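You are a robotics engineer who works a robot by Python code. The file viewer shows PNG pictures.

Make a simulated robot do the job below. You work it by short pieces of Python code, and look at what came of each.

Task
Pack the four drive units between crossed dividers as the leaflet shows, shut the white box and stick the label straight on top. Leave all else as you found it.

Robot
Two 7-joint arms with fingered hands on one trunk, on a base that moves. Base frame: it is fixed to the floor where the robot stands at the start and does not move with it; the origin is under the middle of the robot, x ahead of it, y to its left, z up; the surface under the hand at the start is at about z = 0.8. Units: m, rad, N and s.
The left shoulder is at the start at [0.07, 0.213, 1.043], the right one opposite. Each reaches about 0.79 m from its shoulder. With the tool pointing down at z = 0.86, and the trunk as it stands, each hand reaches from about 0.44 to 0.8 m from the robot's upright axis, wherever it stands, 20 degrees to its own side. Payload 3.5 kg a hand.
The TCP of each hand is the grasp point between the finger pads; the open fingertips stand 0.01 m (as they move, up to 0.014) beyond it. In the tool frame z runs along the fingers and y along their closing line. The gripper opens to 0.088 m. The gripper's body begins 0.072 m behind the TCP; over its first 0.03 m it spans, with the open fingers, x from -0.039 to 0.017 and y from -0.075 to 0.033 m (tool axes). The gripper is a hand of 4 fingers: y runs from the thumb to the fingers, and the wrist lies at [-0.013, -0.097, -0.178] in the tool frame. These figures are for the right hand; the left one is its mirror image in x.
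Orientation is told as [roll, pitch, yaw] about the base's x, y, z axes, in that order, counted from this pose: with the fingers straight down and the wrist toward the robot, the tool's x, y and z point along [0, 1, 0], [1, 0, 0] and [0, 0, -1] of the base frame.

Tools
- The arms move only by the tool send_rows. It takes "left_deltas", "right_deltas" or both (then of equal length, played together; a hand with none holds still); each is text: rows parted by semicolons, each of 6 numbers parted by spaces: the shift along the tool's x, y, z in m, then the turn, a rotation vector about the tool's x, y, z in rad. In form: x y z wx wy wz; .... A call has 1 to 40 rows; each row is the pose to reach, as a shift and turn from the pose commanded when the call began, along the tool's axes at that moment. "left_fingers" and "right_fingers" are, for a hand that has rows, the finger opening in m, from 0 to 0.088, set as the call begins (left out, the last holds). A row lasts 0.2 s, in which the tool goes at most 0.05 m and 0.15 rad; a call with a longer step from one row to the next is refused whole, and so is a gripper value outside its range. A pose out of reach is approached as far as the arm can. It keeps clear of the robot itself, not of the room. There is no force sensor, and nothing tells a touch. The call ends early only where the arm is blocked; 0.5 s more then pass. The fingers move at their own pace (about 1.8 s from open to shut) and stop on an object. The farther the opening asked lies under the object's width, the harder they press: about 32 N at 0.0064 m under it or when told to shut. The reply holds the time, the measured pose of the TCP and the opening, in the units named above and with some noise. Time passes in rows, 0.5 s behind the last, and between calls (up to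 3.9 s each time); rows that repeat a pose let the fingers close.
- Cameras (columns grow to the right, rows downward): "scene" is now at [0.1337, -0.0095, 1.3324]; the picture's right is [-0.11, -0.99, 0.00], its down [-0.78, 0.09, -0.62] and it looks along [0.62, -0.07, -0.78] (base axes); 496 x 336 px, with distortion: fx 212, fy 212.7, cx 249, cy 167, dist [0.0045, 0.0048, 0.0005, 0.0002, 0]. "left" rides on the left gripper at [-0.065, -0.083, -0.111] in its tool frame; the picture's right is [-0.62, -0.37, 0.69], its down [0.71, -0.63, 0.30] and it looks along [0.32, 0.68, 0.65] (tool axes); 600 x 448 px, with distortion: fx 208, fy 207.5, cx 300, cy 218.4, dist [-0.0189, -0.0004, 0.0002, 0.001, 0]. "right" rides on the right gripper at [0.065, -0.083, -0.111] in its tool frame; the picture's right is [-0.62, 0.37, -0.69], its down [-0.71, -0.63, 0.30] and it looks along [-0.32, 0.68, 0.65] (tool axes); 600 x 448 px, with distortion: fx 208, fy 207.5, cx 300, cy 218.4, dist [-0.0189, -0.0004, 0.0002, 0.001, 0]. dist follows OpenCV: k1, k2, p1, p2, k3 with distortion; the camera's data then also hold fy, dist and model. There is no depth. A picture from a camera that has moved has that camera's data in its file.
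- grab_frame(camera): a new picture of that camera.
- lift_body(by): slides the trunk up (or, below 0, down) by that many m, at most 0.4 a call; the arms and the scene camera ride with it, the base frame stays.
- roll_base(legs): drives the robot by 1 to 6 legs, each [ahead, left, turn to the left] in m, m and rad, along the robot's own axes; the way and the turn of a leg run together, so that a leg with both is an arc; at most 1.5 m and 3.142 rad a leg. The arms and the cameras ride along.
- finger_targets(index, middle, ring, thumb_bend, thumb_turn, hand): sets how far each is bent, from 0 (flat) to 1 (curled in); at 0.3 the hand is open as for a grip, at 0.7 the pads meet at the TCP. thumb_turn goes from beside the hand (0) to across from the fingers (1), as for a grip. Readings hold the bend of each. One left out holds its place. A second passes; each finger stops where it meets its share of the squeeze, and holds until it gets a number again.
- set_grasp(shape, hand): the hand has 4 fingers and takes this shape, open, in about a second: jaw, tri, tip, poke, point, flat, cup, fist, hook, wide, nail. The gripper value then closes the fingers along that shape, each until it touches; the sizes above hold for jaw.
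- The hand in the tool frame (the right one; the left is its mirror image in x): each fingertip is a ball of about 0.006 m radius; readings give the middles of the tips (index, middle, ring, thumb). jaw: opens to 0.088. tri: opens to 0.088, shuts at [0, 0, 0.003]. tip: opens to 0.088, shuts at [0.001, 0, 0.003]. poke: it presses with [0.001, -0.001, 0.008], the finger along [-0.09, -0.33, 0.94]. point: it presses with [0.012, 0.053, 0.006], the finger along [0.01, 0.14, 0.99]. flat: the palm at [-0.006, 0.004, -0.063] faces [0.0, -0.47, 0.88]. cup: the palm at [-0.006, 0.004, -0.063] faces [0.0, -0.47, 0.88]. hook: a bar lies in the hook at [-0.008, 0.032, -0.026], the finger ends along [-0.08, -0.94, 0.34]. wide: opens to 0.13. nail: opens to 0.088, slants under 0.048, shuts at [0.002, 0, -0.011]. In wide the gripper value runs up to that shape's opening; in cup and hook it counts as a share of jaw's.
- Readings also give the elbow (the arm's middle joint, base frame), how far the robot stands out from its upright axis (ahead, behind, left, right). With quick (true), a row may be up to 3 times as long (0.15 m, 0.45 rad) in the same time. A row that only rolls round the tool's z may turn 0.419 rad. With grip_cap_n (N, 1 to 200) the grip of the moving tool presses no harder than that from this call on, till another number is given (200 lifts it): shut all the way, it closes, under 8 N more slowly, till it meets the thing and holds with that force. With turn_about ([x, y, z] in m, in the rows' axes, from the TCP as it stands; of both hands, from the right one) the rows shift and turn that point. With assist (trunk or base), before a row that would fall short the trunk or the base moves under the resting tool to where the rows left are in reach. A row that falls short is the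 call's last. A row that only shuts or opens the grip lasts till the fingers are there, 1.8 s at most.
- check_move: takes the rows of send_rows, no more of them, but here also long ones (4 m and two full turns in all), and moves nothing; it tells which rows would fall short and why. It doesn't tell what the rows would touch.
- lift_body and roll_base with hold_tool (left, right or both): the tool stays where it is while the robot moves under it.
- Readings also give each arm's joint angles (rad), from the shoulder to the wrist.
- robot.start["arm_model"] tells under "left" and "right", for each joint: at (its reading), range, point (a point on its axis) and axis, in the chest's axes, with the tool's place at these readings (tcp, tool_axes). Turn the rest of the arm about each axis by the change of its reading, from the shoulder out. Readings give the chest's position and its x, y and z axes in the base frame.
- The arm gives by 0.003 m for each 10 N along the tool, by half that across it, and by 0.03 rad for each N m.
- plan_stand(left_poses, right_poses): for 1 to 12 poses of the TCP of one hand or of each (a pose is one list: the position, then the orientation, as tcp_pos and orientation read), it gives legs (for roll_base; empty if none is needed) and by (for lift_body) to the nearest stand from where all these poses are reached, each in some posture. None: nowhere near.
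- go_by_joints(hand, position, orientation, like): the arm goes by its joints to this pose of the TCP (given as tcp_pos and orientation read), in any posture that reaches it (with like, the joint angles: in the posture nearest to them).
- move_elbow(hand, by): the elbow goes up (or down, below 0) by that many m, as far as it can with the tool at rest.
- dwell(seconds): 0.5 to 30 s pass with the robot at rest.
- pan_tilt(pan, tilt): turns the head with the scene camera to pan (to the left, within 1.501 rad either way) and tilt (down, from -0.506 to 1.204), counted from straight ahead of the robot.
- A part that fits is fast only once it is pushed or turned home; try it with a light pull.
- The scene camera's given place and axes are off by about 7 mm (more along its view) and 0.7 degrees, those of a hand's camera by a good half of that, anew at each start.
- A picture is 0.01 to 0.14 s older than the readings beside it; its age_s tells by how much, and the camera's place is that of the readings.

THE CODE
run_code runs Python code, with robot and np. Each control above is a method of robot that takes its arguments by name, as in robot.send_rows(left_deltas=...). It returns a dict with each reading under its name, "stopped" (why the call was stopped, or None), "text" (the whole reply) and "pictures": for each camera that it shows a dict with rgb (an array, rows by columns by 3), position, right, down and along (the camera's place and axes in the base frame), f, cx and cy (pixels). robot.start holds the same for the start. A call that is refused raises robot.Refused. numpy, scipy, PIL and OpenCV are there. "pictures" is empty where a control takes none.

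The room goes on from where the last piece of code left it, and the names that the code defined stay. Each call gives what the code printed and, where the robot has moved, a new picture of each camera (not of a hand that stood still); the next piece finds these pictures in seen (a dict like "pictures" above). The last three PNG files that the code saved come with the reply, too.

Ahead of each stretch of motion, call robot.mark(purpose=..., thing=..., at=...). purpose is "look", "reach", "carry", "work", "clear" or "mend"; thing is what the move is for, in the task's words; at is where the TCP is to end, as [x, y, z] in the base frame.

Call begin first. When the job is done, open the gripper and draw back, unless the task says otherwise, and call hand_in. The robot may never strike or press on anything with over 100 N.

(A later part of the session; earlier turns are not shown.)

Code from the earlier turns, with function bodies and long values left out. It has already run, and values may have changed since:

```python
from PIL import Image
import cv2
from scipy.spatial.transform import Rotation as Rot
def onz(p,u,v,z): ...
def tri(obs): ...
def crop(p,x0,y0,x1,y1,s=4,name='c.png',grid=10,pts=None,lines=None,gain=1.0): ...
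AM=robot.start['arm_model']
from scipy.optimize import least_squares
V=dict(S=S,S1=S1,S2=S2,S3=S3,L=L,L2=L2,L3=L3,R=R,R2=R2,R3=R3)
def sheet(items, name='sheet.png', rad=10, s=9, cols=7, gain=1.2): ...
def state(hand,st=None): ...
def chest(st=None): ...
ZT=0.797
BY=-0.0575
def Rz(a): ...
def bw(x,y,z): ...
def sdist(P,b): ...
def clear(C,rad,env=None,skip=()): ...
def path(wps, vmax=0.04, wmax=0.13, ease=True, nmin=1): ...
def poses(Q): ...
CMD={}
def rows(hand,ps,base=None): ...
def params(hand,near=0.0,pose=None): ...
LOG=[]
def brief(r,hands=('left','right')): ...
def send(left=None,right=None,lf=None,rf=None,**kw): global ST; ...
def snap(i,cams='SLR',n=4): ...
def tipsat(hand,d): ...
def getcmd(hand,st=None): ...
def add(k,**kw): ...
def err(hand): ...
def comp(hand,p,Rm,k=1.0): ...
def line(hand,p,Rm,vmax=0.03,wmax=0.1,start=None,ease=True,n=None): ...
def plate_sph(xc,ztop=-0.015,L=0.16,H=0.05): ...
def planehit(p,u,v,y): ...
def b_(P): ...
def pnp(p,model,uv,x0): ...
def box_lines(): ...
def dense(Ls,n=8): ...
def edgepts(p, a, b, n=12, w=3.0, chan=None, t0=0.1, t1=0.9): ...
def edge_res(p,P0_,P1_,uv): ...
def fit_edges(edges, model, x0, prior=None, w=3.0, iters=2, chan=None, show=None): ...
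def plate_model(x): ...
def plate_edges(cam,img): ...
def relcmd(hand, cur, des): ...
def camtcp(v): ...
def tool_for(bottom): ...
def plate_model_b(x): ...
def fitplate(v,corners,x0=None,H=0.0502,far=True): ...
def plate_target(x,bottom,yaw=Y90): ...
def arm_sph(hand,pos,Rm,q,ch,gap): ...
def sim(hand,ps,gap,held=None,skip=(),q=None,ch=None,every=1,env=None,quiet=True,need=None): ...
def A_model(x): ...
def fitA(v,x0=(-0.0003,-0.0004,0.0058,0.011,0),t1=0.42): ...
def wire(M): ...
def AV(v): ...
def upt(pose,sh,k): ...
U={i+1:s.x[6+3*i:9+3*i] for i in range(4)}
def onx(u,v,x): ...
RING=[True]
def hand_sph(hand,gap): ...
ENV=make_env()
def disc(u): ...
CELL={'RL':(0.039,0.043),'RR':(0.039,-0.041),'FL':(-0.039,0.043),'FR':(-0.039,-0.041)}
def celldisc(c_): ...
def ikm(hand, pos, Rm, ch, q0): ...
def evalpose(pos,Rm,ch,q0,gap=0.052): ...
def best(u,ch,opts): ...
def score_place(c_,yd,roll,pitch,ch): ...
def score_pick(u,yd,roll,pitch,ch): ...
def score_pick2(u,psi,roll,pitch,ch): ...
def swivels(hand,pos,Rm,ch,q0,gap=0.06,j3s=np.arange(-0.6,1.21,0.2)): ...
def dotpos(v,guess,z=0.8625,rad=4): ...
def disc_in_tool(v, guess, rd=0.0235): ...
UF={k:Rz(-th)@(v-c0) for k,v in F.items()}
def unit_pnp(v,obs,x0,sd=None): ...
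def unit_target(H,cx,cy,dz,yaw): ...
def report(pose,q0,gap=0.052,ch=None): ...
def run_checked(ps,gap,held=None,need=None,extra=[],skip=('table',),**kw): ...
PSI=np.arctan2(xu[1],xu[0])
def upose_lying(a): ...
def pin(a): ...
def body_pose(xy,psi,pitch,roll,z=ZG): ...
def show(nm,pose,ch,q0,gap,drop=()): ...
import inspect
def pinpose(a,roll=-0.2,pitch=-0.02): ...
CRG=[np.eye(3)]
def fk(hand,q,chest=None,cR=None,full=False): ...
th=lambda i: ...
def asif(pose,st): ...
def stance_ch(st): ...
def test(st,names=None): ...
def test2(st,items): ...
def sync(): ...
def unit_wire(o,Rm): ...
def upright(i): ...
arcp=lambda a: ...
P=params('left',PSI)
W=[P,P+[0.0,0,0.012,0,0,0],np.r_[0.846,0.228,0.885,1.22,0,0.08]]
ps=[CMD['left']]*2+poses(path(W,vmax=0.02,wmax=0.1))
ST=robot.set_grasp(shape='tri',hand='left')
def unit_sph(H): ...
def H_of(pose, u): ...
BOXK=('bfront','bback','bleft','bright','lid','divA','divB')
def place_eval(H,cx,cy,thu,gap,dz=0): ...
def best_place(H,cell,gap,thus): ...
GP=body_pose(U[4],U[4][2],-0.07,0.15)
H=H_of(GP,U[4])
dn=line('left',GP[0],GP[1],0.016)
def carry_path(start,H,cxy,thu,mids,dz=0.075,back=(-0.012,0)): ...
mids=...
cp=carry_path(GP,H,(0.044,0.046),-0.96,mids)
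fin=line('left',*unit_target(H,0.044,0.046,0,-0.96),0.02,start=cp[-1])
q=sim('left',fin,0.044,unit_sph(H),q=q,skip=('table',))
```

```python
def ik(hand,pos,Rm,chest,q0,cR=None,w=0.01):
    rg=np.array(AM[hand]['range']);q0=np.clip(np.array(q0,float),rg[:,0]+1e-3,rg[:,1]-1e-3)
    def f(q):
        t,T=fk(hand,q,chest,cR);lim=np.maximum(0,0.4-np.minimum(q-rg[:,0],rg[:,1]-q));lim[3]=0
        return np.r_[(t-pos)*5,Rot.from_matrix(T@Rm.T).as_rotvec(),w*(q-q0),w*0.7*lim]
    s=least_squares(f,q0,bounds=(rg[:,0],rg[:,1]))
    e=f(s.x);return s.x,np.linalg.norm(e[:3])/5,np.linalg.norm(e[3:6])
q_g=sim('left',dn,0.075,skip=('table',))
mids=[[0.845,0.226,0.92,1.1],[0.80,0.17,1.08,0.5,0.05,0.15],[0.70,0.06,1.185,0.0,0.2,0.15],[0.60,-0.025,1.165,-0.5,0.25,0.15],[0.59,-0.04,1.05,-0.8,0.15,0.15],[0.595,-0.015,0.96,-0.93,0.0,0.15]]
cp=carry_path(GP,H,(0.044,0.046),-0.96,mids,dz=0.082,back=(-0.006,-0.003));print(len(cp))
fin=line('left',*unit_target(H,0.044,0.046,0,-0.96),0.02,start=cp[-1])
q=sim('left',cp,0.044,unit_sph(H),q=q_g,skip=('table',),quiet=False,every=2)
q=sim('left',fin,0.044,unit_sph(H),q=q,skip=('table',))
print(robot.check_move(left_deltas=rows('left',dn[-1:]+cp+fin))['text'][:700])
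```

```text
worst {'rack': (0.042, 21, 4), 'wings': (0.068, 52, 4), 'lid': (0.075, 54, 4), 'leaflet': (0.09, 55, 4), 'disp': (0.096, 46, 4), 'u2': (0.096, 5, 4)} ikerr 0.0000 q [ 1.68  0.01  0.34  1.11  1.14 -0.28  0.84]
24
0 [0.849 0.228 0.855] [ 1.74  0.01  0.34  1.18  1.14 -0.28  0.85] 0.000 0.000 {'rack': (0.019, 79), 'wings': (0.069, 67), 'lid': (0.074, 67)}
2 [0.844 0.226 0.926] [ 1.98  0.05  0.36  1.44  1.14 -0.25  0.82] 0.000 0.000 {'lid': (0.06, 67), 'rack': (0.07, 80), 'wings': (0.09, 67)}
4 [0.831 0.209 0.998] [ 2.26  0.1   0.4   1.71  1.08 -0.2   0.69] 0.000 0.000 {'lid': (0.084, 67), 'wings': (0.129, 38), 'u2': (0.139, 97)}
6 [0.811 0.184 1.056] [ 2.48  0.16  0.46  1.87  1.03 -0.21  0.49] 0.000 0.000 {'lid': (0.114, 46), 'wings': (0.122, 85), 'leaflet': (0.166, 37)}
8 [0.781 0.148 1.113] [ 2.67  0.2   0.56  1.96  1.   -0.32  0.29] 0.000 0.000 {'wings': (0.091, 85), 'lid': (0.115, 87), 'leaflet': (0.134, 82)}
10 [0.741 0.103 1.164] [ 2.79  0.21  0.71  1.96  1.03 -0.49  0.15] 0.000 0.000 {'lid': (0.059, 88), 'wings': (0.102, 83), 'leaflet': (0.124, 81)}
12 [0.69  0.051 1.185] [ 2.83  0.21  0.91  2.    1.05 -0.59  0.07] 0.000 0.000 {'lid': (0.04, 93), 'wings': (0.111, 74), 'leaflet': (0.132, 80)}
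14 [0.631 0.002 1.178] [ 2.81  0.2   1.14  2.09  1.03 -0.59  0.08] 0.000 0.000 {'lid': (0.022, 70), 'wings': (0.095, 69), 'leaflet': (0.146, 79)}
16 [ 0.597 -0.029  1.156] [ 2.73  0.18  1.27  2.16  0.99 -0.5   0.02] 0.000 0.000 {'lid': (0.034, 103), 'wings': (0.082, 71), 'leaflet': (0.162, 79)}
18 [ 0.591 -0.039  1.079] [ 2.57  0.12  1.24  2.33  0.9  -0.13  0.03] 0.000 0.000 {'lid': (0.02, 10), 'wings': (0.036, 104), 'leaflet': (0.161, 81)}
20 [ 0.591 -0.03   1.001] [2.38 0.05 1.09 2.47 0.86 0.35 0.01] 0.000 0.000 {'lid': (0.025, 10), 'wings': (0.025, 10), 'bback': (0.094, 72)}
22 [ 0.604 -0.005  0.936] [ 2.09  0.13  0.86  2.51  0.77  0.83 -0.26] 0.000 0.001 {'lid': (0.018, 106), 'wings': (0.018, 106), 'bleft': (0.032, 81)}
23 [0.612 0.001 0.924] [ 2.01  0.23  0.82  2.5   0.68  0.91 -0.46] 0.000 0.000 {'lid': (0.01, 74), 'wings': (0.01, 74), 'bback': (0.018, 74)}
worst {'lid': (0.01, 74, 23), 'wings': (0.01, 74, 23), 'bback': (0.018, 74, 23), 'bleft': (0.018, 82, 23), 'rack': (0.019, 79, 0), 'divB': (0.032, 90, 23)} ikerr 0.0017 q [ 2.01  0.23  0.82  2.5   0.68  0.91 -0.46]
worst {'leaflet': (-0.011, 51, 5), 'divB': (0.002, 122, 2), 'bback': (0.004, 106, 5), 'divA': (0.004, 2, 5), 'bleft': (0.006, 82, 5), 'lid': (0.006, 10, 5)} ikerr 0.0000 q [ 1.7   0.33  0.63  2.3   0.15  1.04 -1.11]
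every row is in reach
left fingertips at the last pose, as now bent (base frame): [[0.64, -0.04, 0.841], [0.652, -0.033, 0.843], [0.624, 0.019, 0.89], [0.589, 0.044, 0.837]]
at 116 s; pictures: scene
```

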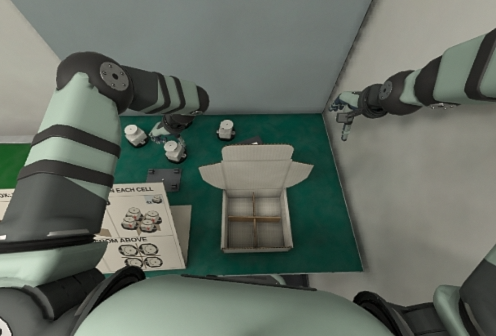

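```python
T=unit_target(H,0.044,0.046,0,-0.96)
def sw(pose,ch,cR,q0,gap=0.05,keys=('leaflet','lid','wings'),j2s=(-0.2,0,0.2,0.4,0.6)):
    old=CRG[0];CRG[0]=cR;rg=np.array(AM['left']['range'])
    for j2 in j2s:
        def f(q):
            t,T_=fk('left',q,ch);return np.r_[(t-pose[0])*5,Rot.from_matrix(T_@pose[1].T).as_rotvec(),(q[1]-j2)*0.3]
        s=least_squares(f,np.clip(q0,rg[:,0]+1e-3,rg[:,1]-1e-3),bounds=(rg[:,0],rg[:,1]));q=s.x
        C,rad=arm_sph('left',pose[0],pose[1],q,ch,gap);C=C[37:];rad=rad[37:]
        print('  ',q.round(2),'%.4f'%np.abs(s.fun[:6]).max(),fk('left',q,ch,full=True)[2][3].round(3),clear(C,rad,{k:ENV[k] for k in keys}))
    CRG[0]=old
chn,cRn=chest()
for d in(0,0.08,0.16):
    print('back',d);sw(T,chn-d*cRn[:,0],cRn,np.array([1.7,0.2,0.7,2.2,0.5,0.9,-0.7]))
for L in LOG:
    if L['left_tcp_pos'][0]<0.68 and L['left_tcp_pos'][2]<0.93: print(L['clock'],L['left_tcp_pos'],L['left_orientation'],L['left_joint angles'],L['left_elbow'])
```

```text
back 0
   [ 1.95 -0.2   0.26  2.3  -0.16  1.04 -0.72] 0.0000 [0.637 0.104 1.291] {'leaflet': (0.043, 13), 'wings': (0.05, 31), 'lid': (0.051, 0)}
   [ 1.88  0.    0.38  2.31 -0.05  1.03 -0.86] 0.0000 [0.658 0.156 1.275] {'leaflet': (0.025, 13), 'wings': (0.046, 31), 'lid': (0.051, 0)}
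   [ 1.79  0.2   0.52  2.31  0.06  1.03 -1.01] 0.0000 [0.67  0.21  1.248] {'leaflet': (0.005, 14), 'wings': (0.043, 31), 'lid': (0.051, 0)}
   [ 1.65  0.4   0.7   2.3   0.19  1.04 -1.17] 0.0000 [0.669 0.264 1.209] {'leaflet': (-0.019, 14), 'wings': (0.041, 31), 'lid': (0.051, 0)}
   [ 1.41  0.6   0.99  2.3   0.34  1.05 -1.37] 0.0000 [0.65  0.317 1.154] {'leaflet': (-0.03, 15), 'wings': (0.042, 31), 'lid': (0.051, 0)}
back 0.08
   [ 2.   -0.2   0.17  2.07 -0.24  0.76 -0.7 ] 0.0000 [0.556 0.121 1.303] {'leaflet': (0.046, 31), 'lid': (0.051, 0), 'wings': (0.051, 0)}
   [ 1.94  0.    0.32  2.07 -0.1   0.75 -0.85] 0.0000 [0.576 0.172 1.292] {'leaflet': (0.035, 13), 'lid': (0.051, 0), 'wings': (0.051, 0)}
   [ 1.86  0.2   0.49  2.07  0.05  0.74 -1.  ] 0.0000 [0.588 0.225 1.268] {'leaflet': (0.02, 13), 'lid': (0.051, 0), 'wings': (0.051, 0)}
   [ 1.72  0.4   0.72  2.07  0.21  0.75 -1.17] 0.0000 [0.59  0.278 1.229] {'leaflet': (0.006, 14), 'lid': (0.051, 0), 'wings': (0.051, 0)}
   [ 1.45  0.6   1.09  2.07  0.41  0.79 -1.38] 0.0000 [0.574 0.33  1.165] {'leaflet': (-0.004, 13), 'lid': (0.051, 0), 'wings': (0.051, 0)}
back 0.16
   [ 1.96 -0.2   0.1   1.78 -0.27  0.5  -0.66] 0.0000 [0.481 0.137 1.294] {'leaflet': (0.048, 3), 'lid': (0.051, 0), 'wings': (0.051, 0)}
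   [ 1.92  0.    0.29  1.79 -0.11  0.48 -0.83] 0.0000 [0.499 0.187 1.285] {'leaflet': (0.04, 31), 'lid': (0.051, 0), 'wings': (0.051, 0)}
   [ 1.83  0.2   0.52  1.79  0.06  0.48 -1.02] 0.0000 [0.511 0.239 1.262] {'leaflet': (0.032, 31), 'lid': (0.051, 0), 'wings': (0.051, 0)}
   [ 1.67  0.4   0.82  1.78  0.25  0.5  -1.24] 0.0000 [0.512 0.291 1.219] {'leaflet': (0.022, 31), 'lid': (0.051, 0), 'wings': (0.051, 0)}
   [ 1.22  0.6   1.49  1.76  0.57  0.61 -1.63] 0.0000 [0.483 0.344 1.118] {'leaflet': (0.004, 31), 'lid': (0.051, 0), 'wings': (0.051, 0)}
25.2 [0.5809, -0.0423, 0.928] [-0.003, 0.002, -1.631] [2.056, -0.183, 0.375, 2.009, -0.374, 0.112, -1.328] [0.5853, 0.1576, 1.379]
27.3 [0.582, -0.0451, 0.8384] [-0.045, -0.007, -1.624] [1.73, -0.201, 0.302, 1.749, -0.382, 0.098, -1.398] [0.6047, 0.1547, 1.2848]
27.8 [0.5822, -0.0447, 0.8388] [-0.045, -0.005, -1.624] [1.733, -0.201, 0.302, 1.754, -0.38, 0.098, -1.398] [0.6094, 0.1543, 1.2855]
29.4 [0.5824, -0.0436, 0.8351] [-0.048, -0.002, -1.623] [1.728, -0.201, 0.3, 1.751, -0.38, 0.099, -1.4] [0.6088, 0.1582, 1.2843]
31.5 [0.5814, -0.0438, 0.8359] [-0.048, -0.002, -1.623] [1.73, -0.199, 0.298, 1.754, -0.382, 0.099, -1.401] [0.6069, 0.157, 1.2862]
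33.6 [0.5819, -0.0429, 0.839] [-0.035, -0.145, -1.741] [1.669, -0.122, 0.251, 1.7, -0.552, -0.017, -1.585] [0.6113, 0.1804, 1.2667]
35.1 [0.5798, -0.043, 0.8396] [-0.016, 0.027, -1.785] [1.763, -0.206, 0.328, 1.752, -0.333, 0.005, -1.517] [0.6063, 0.154, 1.2925]
35.9 [0.5792, -0.0431, 0.8404] [-0.038, 0.046, -1.789] [1.742, -0.175, 0.387, 1.726, -0.25, -0.04, -1.525] [0.6071, 0.166, 1.2909]
37.7 [0.5793, -0.0432, 0.8403] [-0.038, 0.046, -1.789] [1.742, -0.175, 0.386, 1.726, -0.25, -0.04, -1.527] [0.6071, 0.166, 1.2909]
53.8 [0.5735, -0.0213, 0.9103] [0.004, 0.004, -0.046] [1.726, -0.405, 0.958, 2.087, 1.438, 0.606, 0.979] [0.5828, 0.0874, 1.2916]
55.0 [0.5731, -0.0246, 0.8932] [-0.014, -0.05, -0.222] [1.693, -0.417, 0.857, 2.103, 1.361, 0.803, 0.871] [0.5815, 0.0854, 1.2757]
56.7 [0.5718, -0.0248, 0.8573] [-0.014, -0.042, -0.218] [1.536, -0.368, 0.805, 1.986, 1.33, 0.902, 0.744] [0.5875, 0.0987, 1.2389]
58.0 [0.574, -0.0249, 0.8379] [-0.014, -0.048, -0.222] [1.452, -0.319, 0.801, 1.923, 1.306, 0.967, 0.642] [0.5885, 0.1092, 1.2149]
58.4 [0.5741, -0.025, 0.8375] [-0.014, -0.05, -0.222] [1.45, -0.319, 0.799, 1.922, 1.302, 0.969, 0.639] [0.5894, 0.1123, 1.2128]
59.3 [0.5718, -0.0244, 0.8452] [-0.016, -0.045, -0.222] [1.468, -0.325, 0.819, 1.951, 1.344, 0.953, 0.684] [0.5876, 0.1101, 1.2181]
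60.5 [0.573, -0.0243, 0.8385] [-0.025, -0.013, -0.19] [1.461, -0.302, 0.82, 1.923, 1.281, 0.927, 0.627] [0.5886, 0.1162, 1.2153]
at 116 s; pictures: none, as the robot has not moved
```

```python
print(ST['trunk travel left (down, up)'])
dzT=np.array([0,0,0.055])
GPu=(GP[0]+dzT,GP[1])
mids=[[0.835,0.215,0.96,1.0],[0.79,0.16,1.09,0.5,0.05,0.15],[0.70,0.06,1.19,0.0,0.2,0.15],[0.60,-0.025,1.175,-0.5,0.25,0.15],[0.585,-0.04,1.06,-0.8,0.15,0.15],[0.592,-0.02,0.97,-0.93,0.0,0.15]]
cp=carry_path(GPu,H,(0.044,0.046),-0.96,mids,dz=0.082,back=(-0.006,-0.003));print(len(cp))
fin=line('left',*unit_target(H,0.044,0.046,0,-0.96),0.02,start=cp[-1])
q=sim('left',cp,0.044,unit_sph(H),q=q_g,ch=chn+dzT,skip=('table',),quiet=False,every=2)
q=sim('left',fin,0.044,unit_sph(H),q=q,ch=chn+dzT,skip=('table',))
sw(fin[-1],chn+dzT,cRn,q)
print(robot.check_move(left_deltas=rows('left',dn[-1:]+[(p-dzT,R_) for p,R_ in cp+fin]))['text'][:300])
for nm,pose in (('u3',body_pose(U[3],U[3][2]+np.pi/2,-0.1,0.0)),('u1',body_pose(U[1],U[1][2],-0.07,0.0)),('u2',body_pose(U[2],U[2][2]+np.pi/2,-0.1,-0.3))):
    print(nm);sw(pose,chn+dzT,cRn,np.array([1.5,0.4,1.0,1.0,0.6,0.4,-0.3]),j2s=(0.1,0.3,0.5,0.7))
```

```text
[-0.775, 0.065]
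23
0 [0.846 0.226 0.909] [ 1.75  0.02  0.34  1.22  1.13 -0.25  0.85] 0.000 0.000 {'rack': (0.055, 80), 'lid': (0.068, 67), 'u2': (0.085, 95)}
2 [0.831 0.211 0.975] [ 2.02  0.06  0.39  1.58  1.1  -0.13  0.83] 0.000 0.000 {'lid': (0.067, 67), 'wings': (0.115, 39), 'rack': (0.118, 80)}
4 [0.811 0.186 1.042] [ 2.28  0.12  0.46  1.84  1.05 -0.09  0.67] 0.000 0.000 {'lid': (0.114, 46), 'wings': (0.124, 23), 'leaflet': (0.159, 37)}
6 [0.785 0.154 1.1  ] [ 2.49  0.17  0.54  1.99  1.   -0.15  0.47] 0.000 0.000 {'wings': (0.091, 85), 'lid': (0.116, 46), 'leaflet': (0.136, 82)}
8 [0.749 0.112 1.155] [ 2.66  0.2   0.67  2.05  0.99 -0.3   0.31] 0.000 0.000 {'lid': (0.069, 88), 'wings': (0.096, 84), 'leaflet': (0.123, 82)}
10 [0.704 0.064 1.19 ] [ 2.74  0.21  0.84  2.08  0.99 -0.44  0.2 ] 0.000 0.000 {'lid': (0.049, 90), 'wings': (0.119, 76), 'leaflet': (0.134, 80)}
12 [0.649 0.015 1.187] [ 2.74  0.18  1.04  2.16  0.97 -0.45  0.18] 0.000 0.000 {'lid': (0.03, 100), 'wings': (0.104, 69), 'leaflet': (0.144, 79)}
14 [ 0.602 -0.024  1.176] [ 2.71  0.13  1.2   2.21  0.93 -0.42  0.14] 0.000 0.000 {'lid': (0.038, 71), 'wings': (0.099, 70), 'leaflet': (0.166, 79)}
16 [ 0.588 -0.037  1.114] [ 2.57  0.06  1.18  2.33  0.86 -0.11  0.11] 0.000 0.000 {'lid': (0.028, 9), 'wings': (0.054, 72), 'leaflet': (0.16, 80)}
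18 [ 0.586 -0.038  1.037] [ 2.37 -0.06  1.05  2.42  0.83  0.33  0.08] 0.000 0.000 {'lid': (0.029, 10), 'wings': (0.034, 9), 'bback': (0.129, 72)}
20 [ 0.594 -0.017  0.963] [ 2.06 -0.06  0.81  2.44  0.76  0.86 -0.12] 0.000 0.000 {'lid': (0.027, 10), 'wings': (0.027, 10), 'bback': (0.06, 73)}
22 [0.612 0.001 0.924] [ 1.88  0.17  0.6   2.38  0.29  1.03 -0.76] 0.000 0.000 {'lid': (0.01, 74), 'wings': (0.01, 74), 'bback': (0.018, 74)}
worst {'lid': (0.01, 74, 22), 'wings': (0.01, 74, 22), 'bback': (0.018, 74, 22), 'bleft': (0.018, 82, 22), 'divB': (0.032, 90, 22), 'divA': (0.033, 98, 22)} ikerr 0.0001 q [ 1.88  0.17  0.6   2.38  0.29  1.03 -0.76]
worst {'divB': (0.002, 122, 2), 'bback': (0.004, 106, 5), 'divA': (0.004, 2, 5), 'bleft': (0.006, 82, 5), 'lid': (0.006, 10, 5), 'wings': (0.006, 10, 5)} ikerr 0.0000 q [ 1.64  0.1   0.35  2.14 -0.25  1.04 -1.18]
   [ 1.74 -0.2   0.18  2.14 -0.28  1.07 -0.85] 0.0000 [0.649 0.104 1.285] {'leaflet': (0.041, 13), 'wings': (0.045, 31), 'lid': (0.047, 15)}
   [ 1.68  0.    0.29  2.14 -0.26  1.05 -1.07] 0.0000 [0.666 0.157 1.269] {'leaflet': (0.024, 13), 'wings': (0.041, 31), 'lid': (0.051, 0)}
   [ 1.59  0.2   0.43  2.14 -0.23  1.03 -1.3 ] 0.0000 [0.672 0.212 1.244] {'leaflet': (0.003, 14), 'wings': (0.042, 31), 'lid': (0.051, 0)}
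   [ 1.46  0.4   0.61  2.15 -0.18  1.02 -1.53] 0.0000 [0.663 0.267 1.21 ] {'leaflet': (-0.018, 14), 'wings': (0.049, 31), 'lid': (0.051, 0)}
   [ 1.23  0.6   0.89  2.15 -0.11  1.01 -1.8 ] 0.0000 [0.634 0.321 1.163] {'leaflet': (-0.023, 14), 'lid': (0.051, 0), 'wings': (0.051, 0)}
every row is in reach
left fingertips at the last pose, as now bent (base frame): [[0.64, -0.04, 0.786], [0.652, -0.033, 0.788], [0.624, 0.019, 0.835], [0.589, 0.044, 0.782]]
u3
   [ 1.53  0.1   0.49  1.02  0.26  0.25 -0.37] 0.0000 [0.668 0.181 1.228] {'wings': (0.069, 30), 'lid': (0.074, 15), 'leaflet': (0.097, 18)}
   [ 1.35  0.3   1.06  0.99  0.41  0.39 -0.89] 0.0000 [0.662 0.23  1.188] {'wings': (0.064, 15), 'leaflet': (0.072, 19), 'lid': (0.086, 30)}
   [ 1.06  0.39  1.7   1.01  0.44  0.58 -1.46] 0.0058 [0.637 0.259 1.13 ] {'leaflet': (0.016, 21), 'wings': (0.05, 15), 'lid': (0.094, 14)}
   [ 1.06  0.41  1.69  1.04  0.42  0.59 -1.45] 0.0151 [0.636 0.265 1.13 ] {'leaflet': (0.016, 21), 'wings': (0.052, 15), 'lid': (0.096, 30)}
u1
   [ 1.49  0.1  -0.52  0.98  0.08 -0.1   1.02] 0.0000 [0.668 0.209 1.217] {'leaflet': (0.095, 18), 'wings': (0.141, 18), 'lid': (0.147, 21)}
   [ 1.55  0.3  -0.04  0.94  0.39 -0.02  0.57] 0.0000 [0.668 0.255 1.229] {'leaflet': (0.099, 18), 'wings': (0.169, 17), 'lid': (0.19, 20)}
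   [1.49 0.5  0.48 0.87 0.63 0.16 0.13] 0.0000 [0.658 0.299 1.219] {'leaflet': (0.088, 18), 'wings': (0.182, 30), 'lid': (0.221, 19)}
   [ 1.26  0.7   1.29  0.82  0.76  0.52 -0.45] 0.0000 [0.632 0.343 1.183] {'leaflet': (0.053, 19), 'wings': (0.198, 15), 'lid': (0.247, 18)}
u2
   [ 1.12  0.1   1.9   0.05  0.31  0.63 -0.9 ] 0.0000 [0.643 0.172 1.144] {'leaflet': (0.034, 21), 'wings': (0.055, 18), 'lid': (0.08, 20)}
   [ 1.    0.27  2.1   0.45  0.21  0.86 -1.07] 0.0046 [0.634 0.228 1.12 ] {'leaflet': (0.007, 21), 'wings': (0.074, 18), 'lid': (0.124, 18)}
   [ 1.    0.33  2.04  0.55  0.27  0.88 -0.96] 0.0217 [0.633 0.244 1.12 ] {'leaflet': (0.006, 21), 'wings': (0.084, 18), 'lid': (0.136, 18)}
   [ 0.99  0.37  2.    0.62  0.32  0.88 -0.89] 0.0358 [0.632 0.256 1.12 ] {'leaflet': (0.005, 21), 'wings': (0.09, 17), 'lid': (0.144, 17)}
at 118 s; pictures: scene
```

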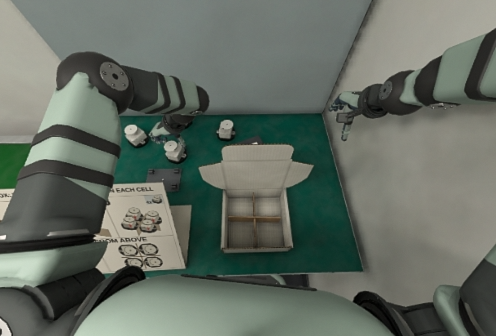

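```python
robot.mark(purpose='reach',thing='drive unit',at=[float(x) for x in GP[0]])
dn=line('left',GP[0]+[-0.001,0.001,-0.0005],GP[1],0.014)
r=run_checked(dn,0.075,need={'*':0.015},lf=0.075,grip_cap_n=15)
sync();snap(41,'L')
def tips_in(u):
    tp,Rt=state('left');ft=tp+np.array(ST['left_fingertips'])@Rt.T;return ((ft-np.r_[u[:2],0.7995])@Rz(u[2])).round(4)
print(tips_in(U[4]))
def unit_wire(o,Rm):
    t=np.linspace(0,2*np.pi,41);Ls=[];W=lambda a:o+np.array(a)@Rm.T
    for z in(0,0.012): Ls.append(W([(0.037*np.cos(a),np.clip(0.037*np.sin(a),-0.034,0.034),z) for a in t]))
    a,b=0.022,0.028
    for z in(0.012,0.0425): Ls.append(W([(a,b,z),(-a,b,z),(-a,-b,z),(a,-b,z),(a,b,z)]))
    for x in(-a,a):
        for y in(-b,b): Ls.append(W([(x,y,0.012),(x,y,0.0425)]))
    for z in(0.058,0.063): Ls.append(W([(0.0084+0.0225*np.cos(a),0.0225*np.sin(a),z) for a in t]))
    return Ls
crop(AV('L41'),230,160,430,360,5,'a.png',gain=1.7,lines=unit_wire(*upright(4)))
```

```text
worst {'rack': (0.041, 21, 4), 'wings': (0.068, 51, 4), 'lid': (0.075, 67, 3), 'leaflet': (0.09, 55, 4), 'disp': (0.096, 46, 4), 'u2': (0.097, 5, 4)} ikerr 0.0000 q [ 1.68  0.01  0.34  1.12  1.14 -0.27  0.85]
every row is in reach
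t 120.3 stopped None chest [0.2709, 0.0206, 1.2102]
left [0.8473, 0.2295, 0.8389] [0.152, -0.069, 1.201] gap 0.0764 q [1.674, 0.042, 0.403, 1.108, 1.194, -0.227, 0.813] elbow [0.6655, 0.1659, 1.2158]
 err left [-0.001   0.0002  0.0005] [-0.     0.002  0.001]
[[ 0.0415 -0.0046  0.0361]
 [ 0.042   0.0089  0.0405]
 [-0.0094  0.0156  0.0884]
 [-0.0439  0.0034  0.0332]]
at 120 s; pictures: scene, left, a.png
```

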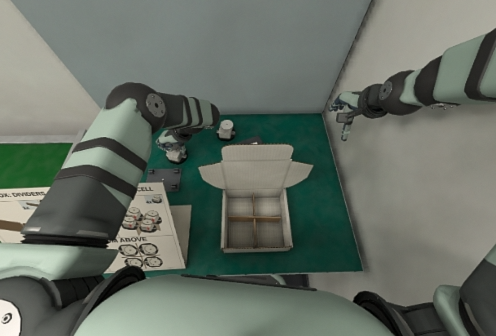

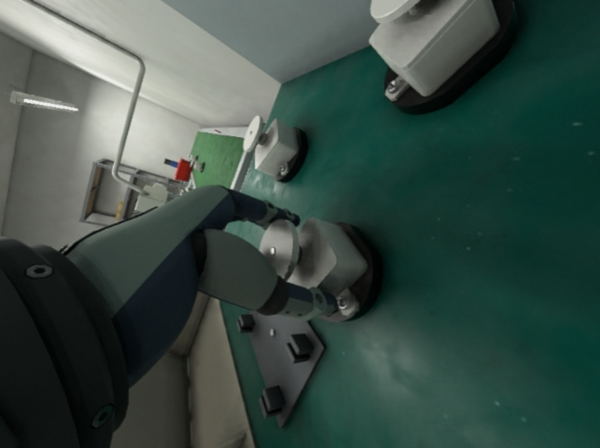

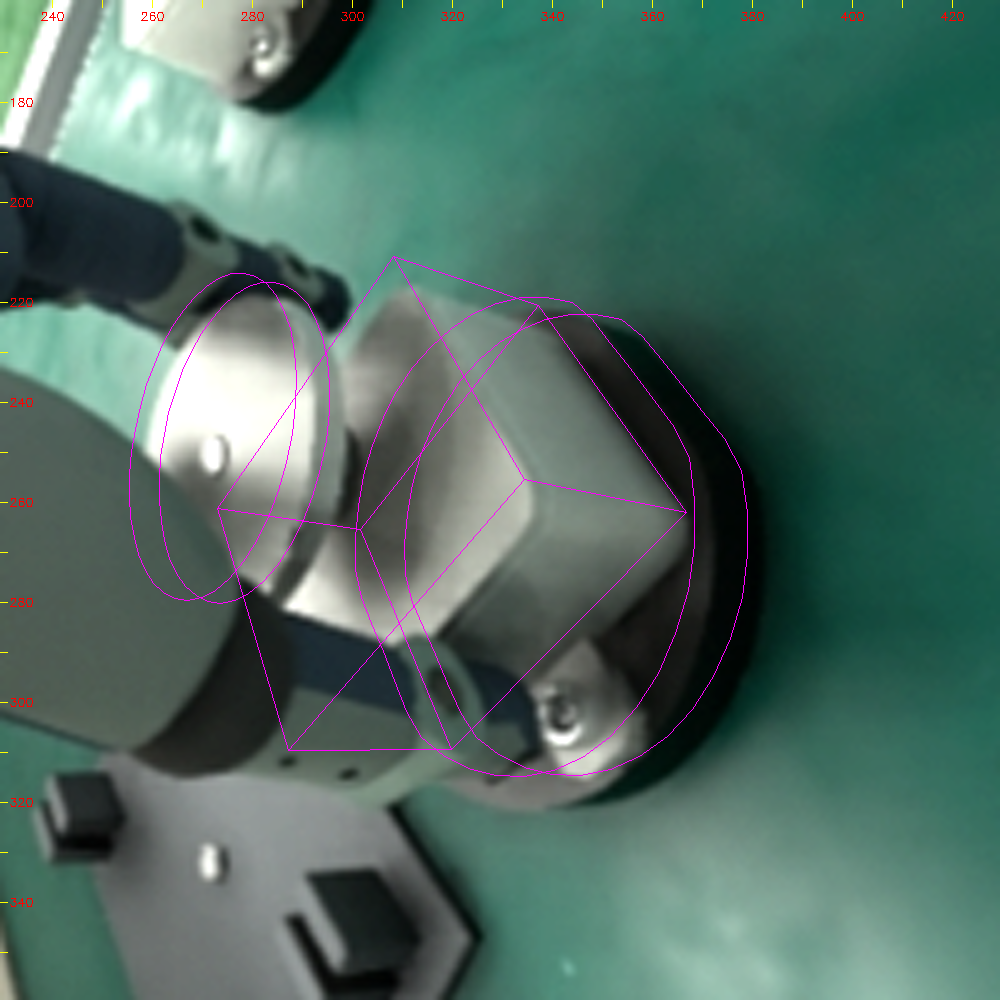

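```python
sheet([('dot','L40',319.3,254.0),('scr','L40',373,296),('dot','L41',272.3,250.3),('scr','L41',342,302.5),('dot','L39',285.5,225),('scr','L39',337.5,293)],name='a.png',rad=10,s=9,cols=6,gain=1.0)
for v,d,s in(('L39',(285.5,225),(337.5,293)),('L40',(319.3,254),(373,296)),('L41',(272.3,250.3),(342,302.5))):
    a=onz(AV(v),*d,0.862);b=onz(AV(v),*s,0.8195);t=np.arctan2(*(a-b)[1::-1]);print(v,a,b,np.linalg.norm((a-b)[:2]),t,a[:2]-0.0084*np.array([np.cos(t),np.sin(t)]))
print(tri([(AV('L40'),319.3,254),(AV('L41'),272.3,250.3)]),tri([(AV('L40'),373,296),(AV('L41'),342,302.5)]))
crop(AV('L41'),200,170,330,300,7,'b.png',gain=2.2)
```

```text
L39 [0.8537 0.2362 0.862 ] [0.8401 0.2008 0.8195] 0.037941159305719285 1.2035189130911899 [0.8507 0.2283]
L40 [0.8522 0.2351 0.862 ] [0.8384 0.1998 0.8195] 0.037899676989611726 1.1974214862039532 [0.8491 0.2273]
L41 [0.8502 0.2326 0.862 ] [0.8367 0.1967 0.8195] 0.03841060410008854 1.2105670420565162 [0.8472 0.2248]
(array([0.8505, 0.2359, 0.8605]), [0.0014, 0.0014]) (array([0.8357, 0.2008, 0.8152]), [0.0016, 0.0016])
at 120 s; pictures: a.png, b.png
```

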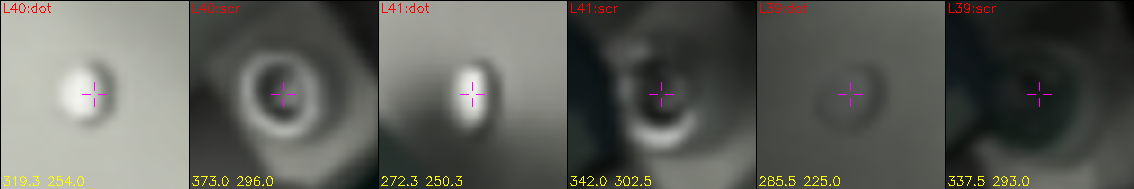

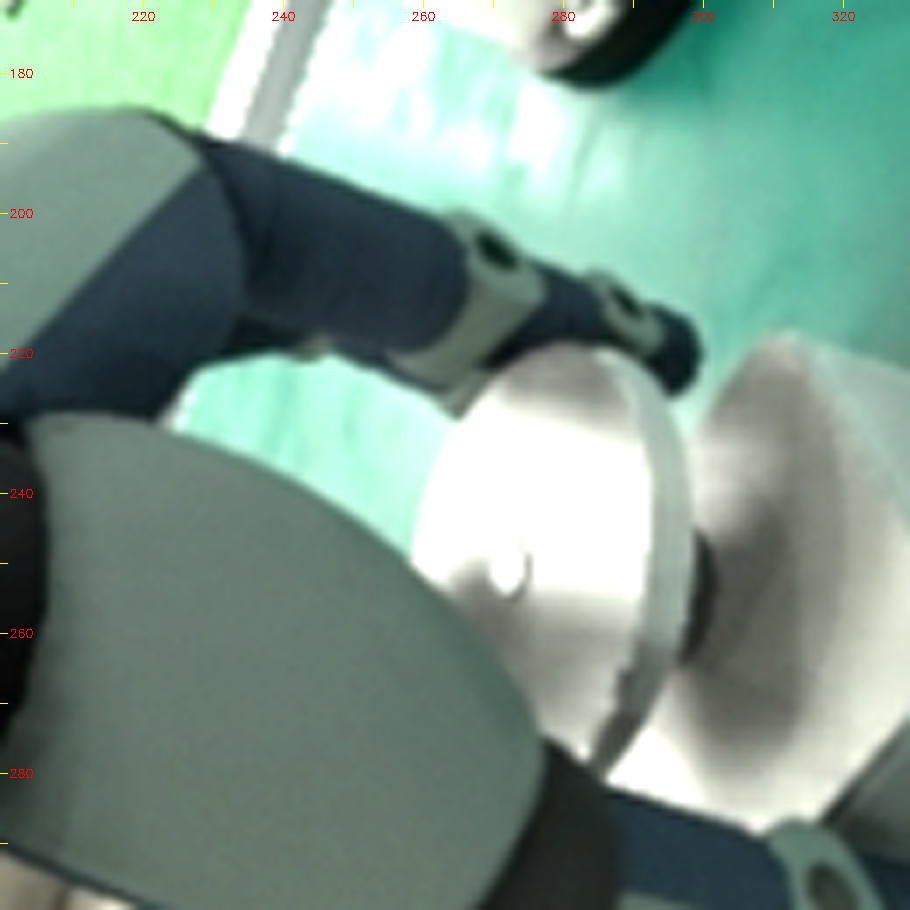

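```python
U[4]=np.array([0.8472,0.2248,1.205])
tgt=(CMD['left'][0]+[-0.0004,-0.0034,-0.002],CMD['left'][1])
r=send(left=[tgt]*5,lf=0.039,grip_cap_n=15);print(ST['left_fingertips'],ST['left_bend']);print(tips_in(U[4]))
sync();snap(42,'L')
crop(AV('L42'),230,160,430,360,5,'a.png',gain=1.7,lines=unit_wire(*upright(4)))
```

```text
t 121.8 stopped None chest [0.2713, 0.0207, 1.2102]
left [0.8491, 0.2257, 0.8361] [0.152, -0.069, 1.201] gap 0.0399 q [1.665, 0.033, 0.403, 1.098, 1.196, -0.23, 0.815] elbow [0.6669, 0.1623, 1.209]
 err left [ 0.0012 -0.0002 -0.0003] [-0.     0.002  0.001]
[[-0.0073, 0.0259, 0.003], [0.0068, 0.0259, 0.0029], [0.0211, -0.0064, -0.0493], [-0.0002, -0.0266, 0.0024]] [0.51, 0.52, 0.97, 0.52, 1.0]
[[ 0.0276 -0.0083  0.0343]
 [ 0.0275  0.0056  0.0366]
 [-0.0084  0.012   0.088 ]
 [-0.0249 -0.0012  0.0324]]
at 122 s; pictures: scene, left, a.png
```

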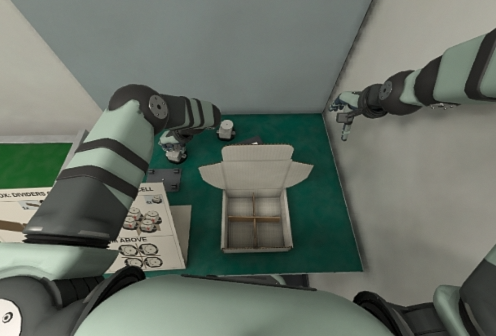

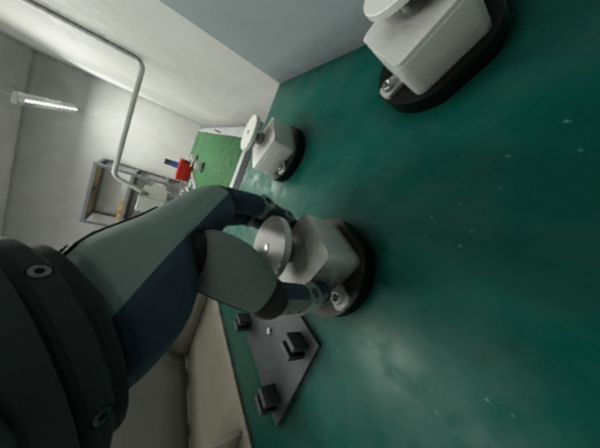

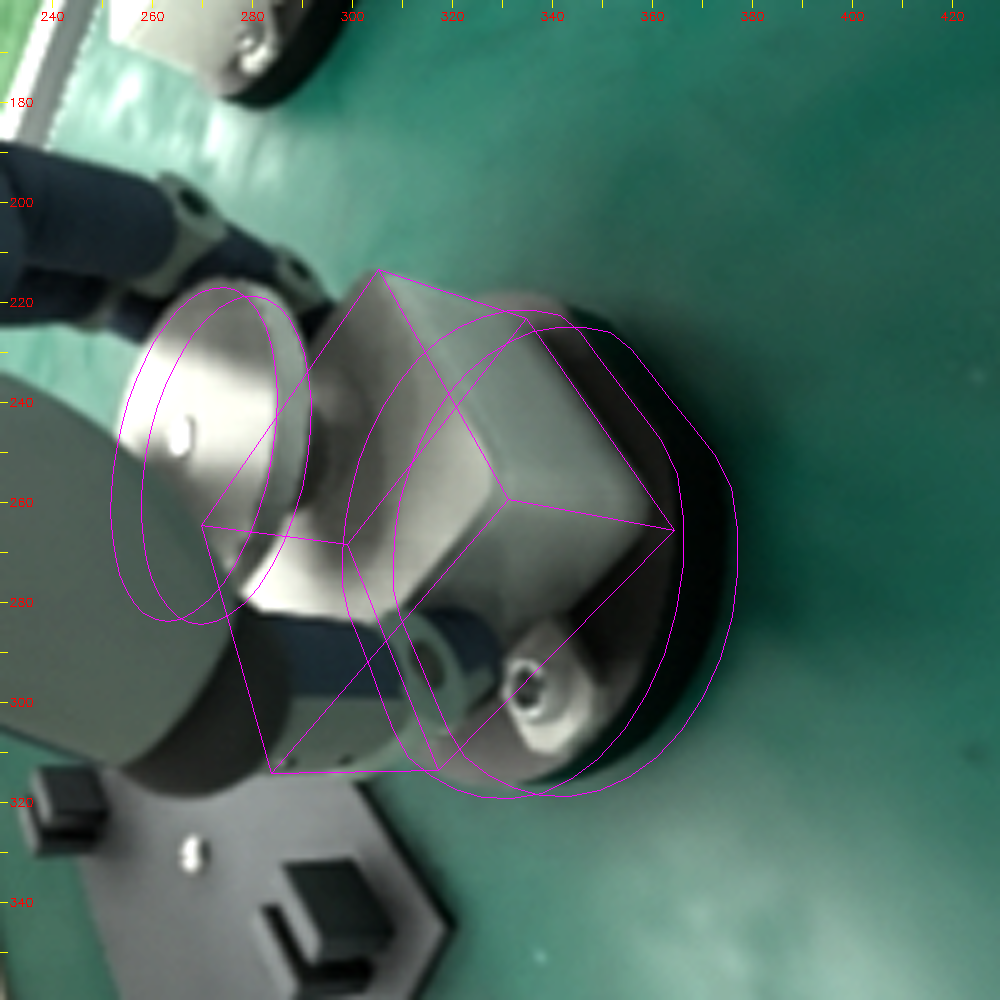

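```python
robot.mark(purpose='carry',thing='drive unit',at=[float(x) for x in unit_target(H,0.044,0.046,0,-0.96)[0]])
ST=robot.lift_body(by=0.055);brief(ST);getcmd('left');getcmd('right');sync();print(ST['left_fingertips'],ST['trunk travel left (down, up)'])
snap(43,'SL')
a=V['L42']['rgb'][190:340,230:400];b=V['L43']['rgb'][190:340,230:400]
Image.fromarray(cv2.resize(np.clip(np.hstack([a,b])*1.7,0,255).astype(np.uint8),None,fx=4,fy=4,interpolation=cv2.INTER_CUBIC)).save('a.png')
sheet([('dot','L42',266,247),('scr','L42',335,296.5),('dot','L43',266,247),('scr','L43',335,296.5)],name='b.png',rad=10,s=9,cols=4,gain=1.0)
```

```text
t 123.0 stopped None chest [0.2711, 0.0194, 1.2669]
left [0.8495, 0.2249, 0.8909] [0.153, -0.069, 1.201] gap 0.0399 q [1.665, 0.03, 0.398, 1.098, 1.192, -0.234, 0.819] elbow [0.6653, 0.1639, 1.266]
right [0.7429, -0.2692, 1.1188] [0.005, 0.006, -0.002] gap 0.0876 q [2.677, 0.023, -0.086, 2.044, -0.178, -0.003, -0.202] elbow [0.448, -0.2378, 1.5198]
left cmd [0.8477 0.2261 0.892 ] [ 0.1498 -0.07    1.1995]
right cmd [ 0.7408 -0.2687  1.1201] [0.0025 0.0025 0.0004]
[[-0.0082, 0.0256, 0.0037], [0.0065, 0.026, 0.0044], [0.0211, -0.0044, -0.0556], [0.0004, -0.0267, 0.0012]] [-0.83, 0.01]
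at 123 s; pictures: scene, right, left, a.png, b.png
```

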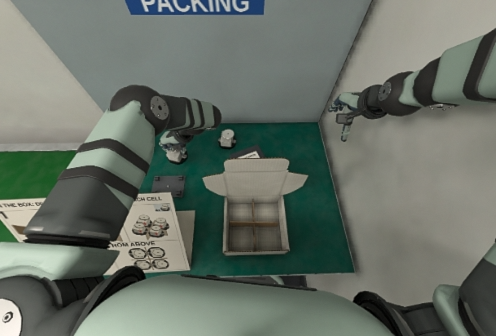

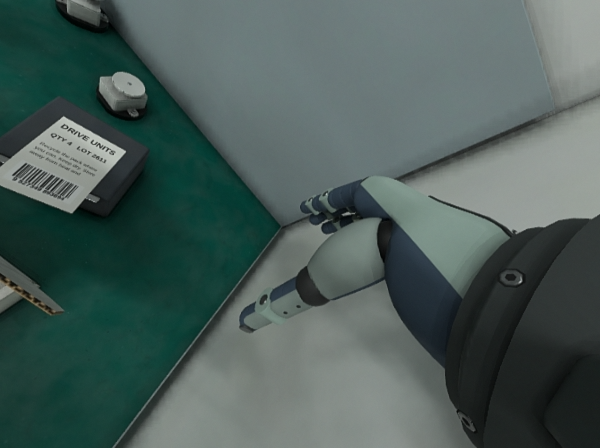

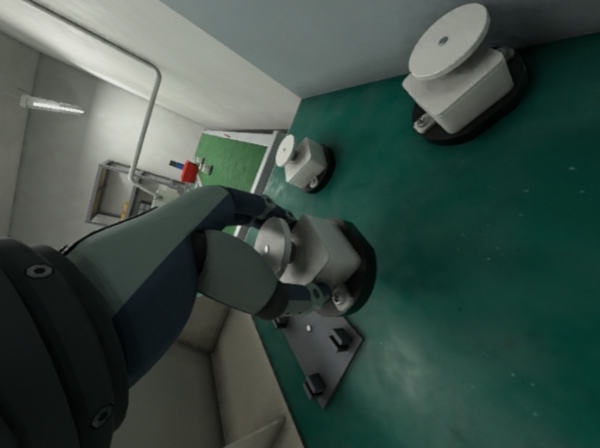

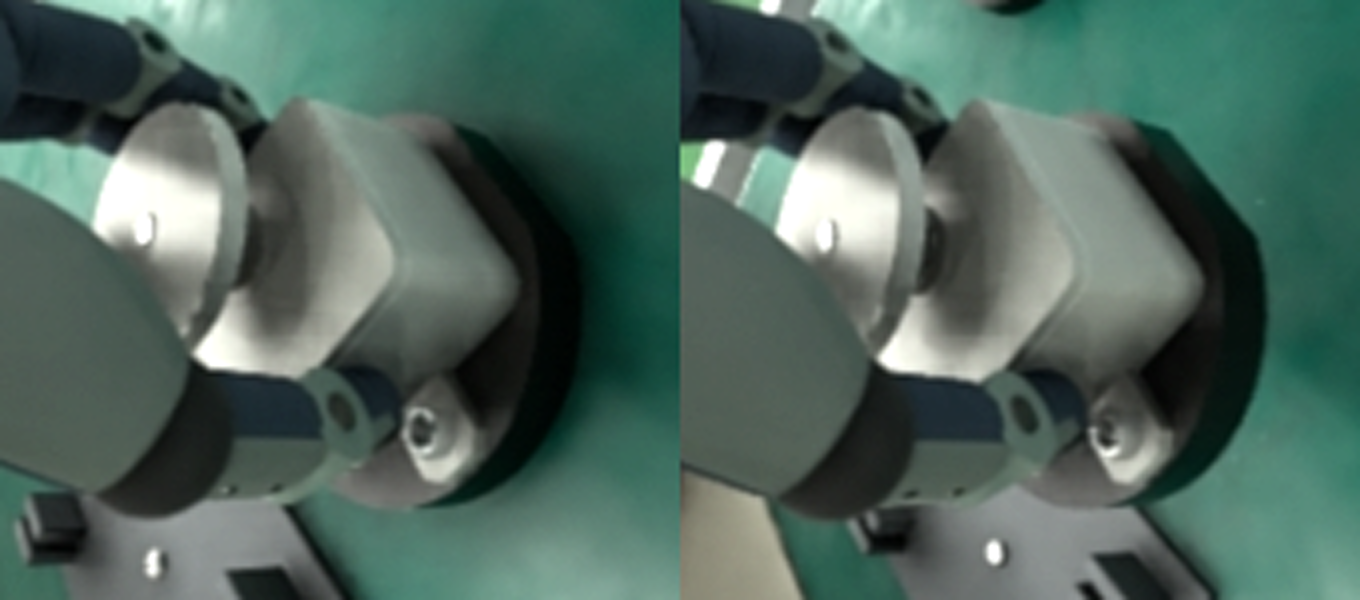

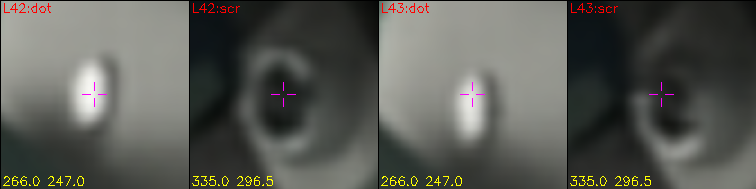

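```python
def upose_from(v,d,s,side=-1):
    a=onz(AV(v),*d,0.862);b=onz(AV(v),*s,0.8195);t=np.arctan2(*((a-b)*-side)[1::-1]);e=np.array([np.cos(t),np.sin(t)])
    c=((a[:2]-0.0084*e)+(b[:2]-side*0.0297*e))/2;print(v,'len',np.linalg.norm((a-b)[:2]).round(4),c,t);return np.r_[c,t]
u=upose_from('L42',(265.8,247),(334.8,296.8));H=H_of(camtcp('L42'),u);print(H[0],Rot.from_matrix(H[1]).as_rotvec())
H=(H[0]+[0.0,-0.0003,0.0007],H[1])
b=best_place(H,'RL',0.048,BY+np.array([-0.8,-0.85,-0.9,-0.95]))
mids=[[0.835,0.215,0.96,1.0],[0.79,0.16,1.09,0.5,0.05,0.15],[0.70,0.06,1.19,0.0,0.2,0.15],[0.60,-0.025,1.175,-0.5,0.25,0.15],[0.585,-0.04,1.06,-0.8,0.15,0.15],[0.592,-0.02,0.97,-0.93,0.0,0.15]]
cp=carry_path(CMD['left'],H,b[1:3],b[3],mids,dz=0.082,back=(-0.006,-0.003));print(len(cp))
r=run_checked(cp,0.044,unit_sph(H),need={'*':0.008,'leaflet':0.03});print(ST['left_fingertips'])
sync();snap(44,'SL')
```

```text
L42 len 0.0384 [0.8478 0.2275] 1.2439580293348678
[-0.0037 -0.0026  0.0366] [2.2161 2.1359 0.2416]
0.0042 at 0.044 0.047 th -0.86 {'bback': 4.3, 'bleft': 10.3, 'lid': 4.5, 'divA': 3.8, 'divB': 7.8} {'bback': 4.2, 'bleft': 4.8, 'divA': 7.5, 'divB': 5.0}
23
worst {'lid': (0.01, 73, 22), 'wings': (0.01, 73, 22), 'bleft': (0.017, 81, 22), 'bback': (0.018, 73, 22), 'divB': (0.032, 89, 22), 'divA': (0.033, 97, 22)} ikerr 0.0001 q [ 1.88  0.08  0.63  2.38  0.47  1.06 -0.5 ]
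every row is in reach
t 128.1 stopped None chest [0.2704, 0.0206, 1.2662]
left [0.6105, 0.0003, 0.9217] [0.149, -0.07, -0.898] gap 0.04 q [1.915, 0.014, 0.6, 2.382, 0.473, 1.059, -0.414] elbow [0.65, 0.1534, 1.3413]
 err left [-0.0006 -0.0002 -0.0002] [-0.002  0.001  0.001]
[[-0.0069, 0.0257, 0.0049], [0.0073, 0.0256, 0.0034], [0.0211, -0.0057, -0.0543], [-0.0002, -0.0275, 0.0037]]
at 128 s; pictures: scene, left
```

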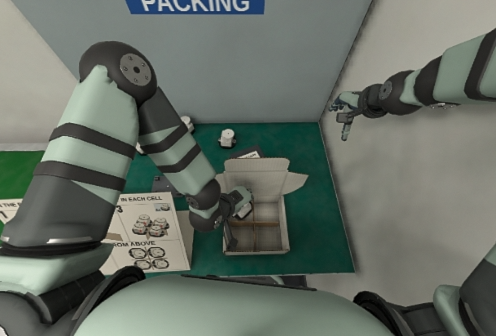

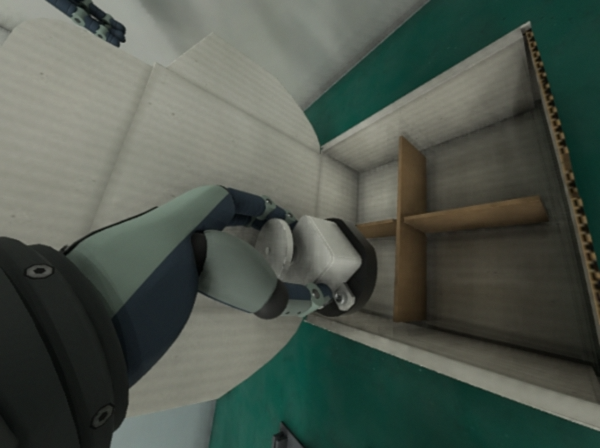

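```python
def box_wire():
    Ls=[];zr=0.871-ZT;zd=0.852-ZT
    Ls.append([bw(x,y,zr) for x,y in((-0.0895,0.0893),(0.085,0.0893),(0.085,-0.0893),(-0.0895,-0.0893),(-0.0895,0.0893))])
    Ls.append([bw(x,y,0.0053) for x,y in((-0.0875,0.0893),(0.085,0.0893),(0.085,-0.0893),(-0.0875,-0.0893),(-0.0875,0.0893))])
    for k in('divA','divB'):
        c,Rm,h=ENV[k];s=[(1,1),(1,-1),(-1,-1),(-1,1),(1,1)]
        Ls.append([c+Rm@(h*[a,b,1]) for a,b in s])
    return [dense(np.array(L)) if 'dense' in globals() else L for L in Ls]
def held_wire(v,H):
    tp,Rt=camtcp(v);return unit_wire(tp+Rt@H[0],Rt@H[1])
p=AV('L44')
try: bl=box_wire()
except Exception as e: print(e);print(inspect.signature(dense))
crop(p,240,0,600,448,2,'a.png',gain=1.7,lines=bl)
crop(p,240,150,450,360,5,'b.png',gain=2.0,lines=bl+held_wire('L44',H))
print(upose_from('L43',(266,248.2),(336,297.5)))
sheet([('dot','L43',266,248.2),('scr','L43',336,297.5),('dot','L44',266,248.2),('scr','L44',336,297.5)],name='c.png',rad=10,s=9,cols=4,gain=1.4)
T=unit_target(H,0.044,0.047,0,b[3]);fin=line('left',*T,0.02)
q=sim('left',fin,0.044,unit_sph(H),skip=('table',));sw(T,*chest(),q)
```

```text
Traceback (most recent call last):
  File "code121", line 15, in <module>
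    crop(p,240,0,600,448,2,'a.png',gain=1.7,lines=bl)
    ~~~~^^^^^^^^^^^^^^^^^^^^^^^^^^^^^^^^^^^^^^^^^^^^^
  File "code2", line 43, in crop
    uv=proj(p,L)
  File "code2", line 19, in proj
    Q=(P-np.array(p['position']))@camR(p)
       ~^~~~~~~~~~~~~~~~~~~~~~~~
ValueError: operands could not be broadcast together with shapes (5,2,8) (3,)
at 128 s; pictures: none, as the robot has not moved
```

```python
def dens(L,n=8):
    L=np.array(L);return np.vstack([np.linspace(a,b_,n,endpoint=False) for a,b_ in zip(L[:-1],L[1:])]+[L[-1:]])
def box_wire():
    Ls=[];zr=0.871-ZT
    Ls.append([bw(x,y,zr) for x,y in((-0.0895,0.0893),(0.085,0.0893),(0.085,-0.0893),(-0.0895,-0.0893),(-0.0895,0.0893))])
    Ls.append([bw(x,y,0.0053) for x,y in((-0.0875,0.0893),(0.085,0.0893),(0.085,-0.0893),(-0.0875,-0.0893),(-0.0875,0.0893))])
    for k in('divA','divB'):
        c,Rm,h=ENV[k];s=[(1,1),(1,-1),(-1,-1),(-1,1),(1,1)]
        Ls.append([c+Rm@(h*[a,b_2,1]) for a,b_2 in s])
    return [dens(L) for L in Ls]
bl=box_wire()
crop(p,240,0,600,448,2,'a.png',gain=1.7,lines=bl)
crop(p,240,150,450,360,5,'b.png',gain=2.0,lines=bl+held_wire('L44',H))
sheet([('dot','L43',266,248.2),('scr','L43',336,297.5),('dot','L44',266,248.2),('scr','L44',336,297.5)],name='c.png',rad=10,s=9,cols=4,gain=1.4)
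T=unit_target(H,0.044,0.047,0,b[3]);fin=line('left',*T,0.02)
q=sim('left',fin,0.044,unit_sph(H),skip=('table',));sw(T,*chest(),q)
```

```text
worst {'divB': (0.002, 121, 2), 'bback': (0.004, 73, 5), 'divA': (0.004, 2, 5), 'bleft': (0.005, 113, 5), 'lid': (0.005, 10, 5), 'wings': (0.005, 10, 5)} ikerr 0.0000 q [ 1.69 -0.07  0.31  2.14 -0.1   1.09 -0.83]
   [ 1.73 -0.2   0.24  2.14 -0.08  1.1  -0.67] 0.0000 [0.647 0.102 1.284] {'leaflet': (0.045, 13), 'lid': (0.047, 15), 'wings': (0.052, 31)}
   [ 1.66 -0.    0.35  2.14 -0.11  1.09 -0.92] 0.0000 [0.665 0.155 1.266] {'leaflet': (0.028, 14), 'wings': (0.046, 31), 'lid': (0.054, 0)}
   [ 1.57  0.2   0.48  2.14 -0.12  1.08 -1.19] 0.0000 [0.67  0.21  1.239] {'leaflet': (0.004, 14), 'wings': (0.045, 31), 'lid': (0.054, 0)}
   [ 1.43  0.4   0.65  2.14 -0.13  1.08 -1.47] 0.0000 [0.661 0.266 1.203] {'leaflet': (-0.018, 14), 'wings': (0.051, 31), 'lid': (0.054, 0)}
   [ 1.18  0.6   0.93  2.14 -0.12  1.06 -1.8 ] 0.0000 [0.629 0.321 1.153] {'leaflet': (-0.022, 15), 'lid': (0.054, 0), 'wings': (0.054, 0)}
at 128 s; pictures: a.png, b.png, c.png
```

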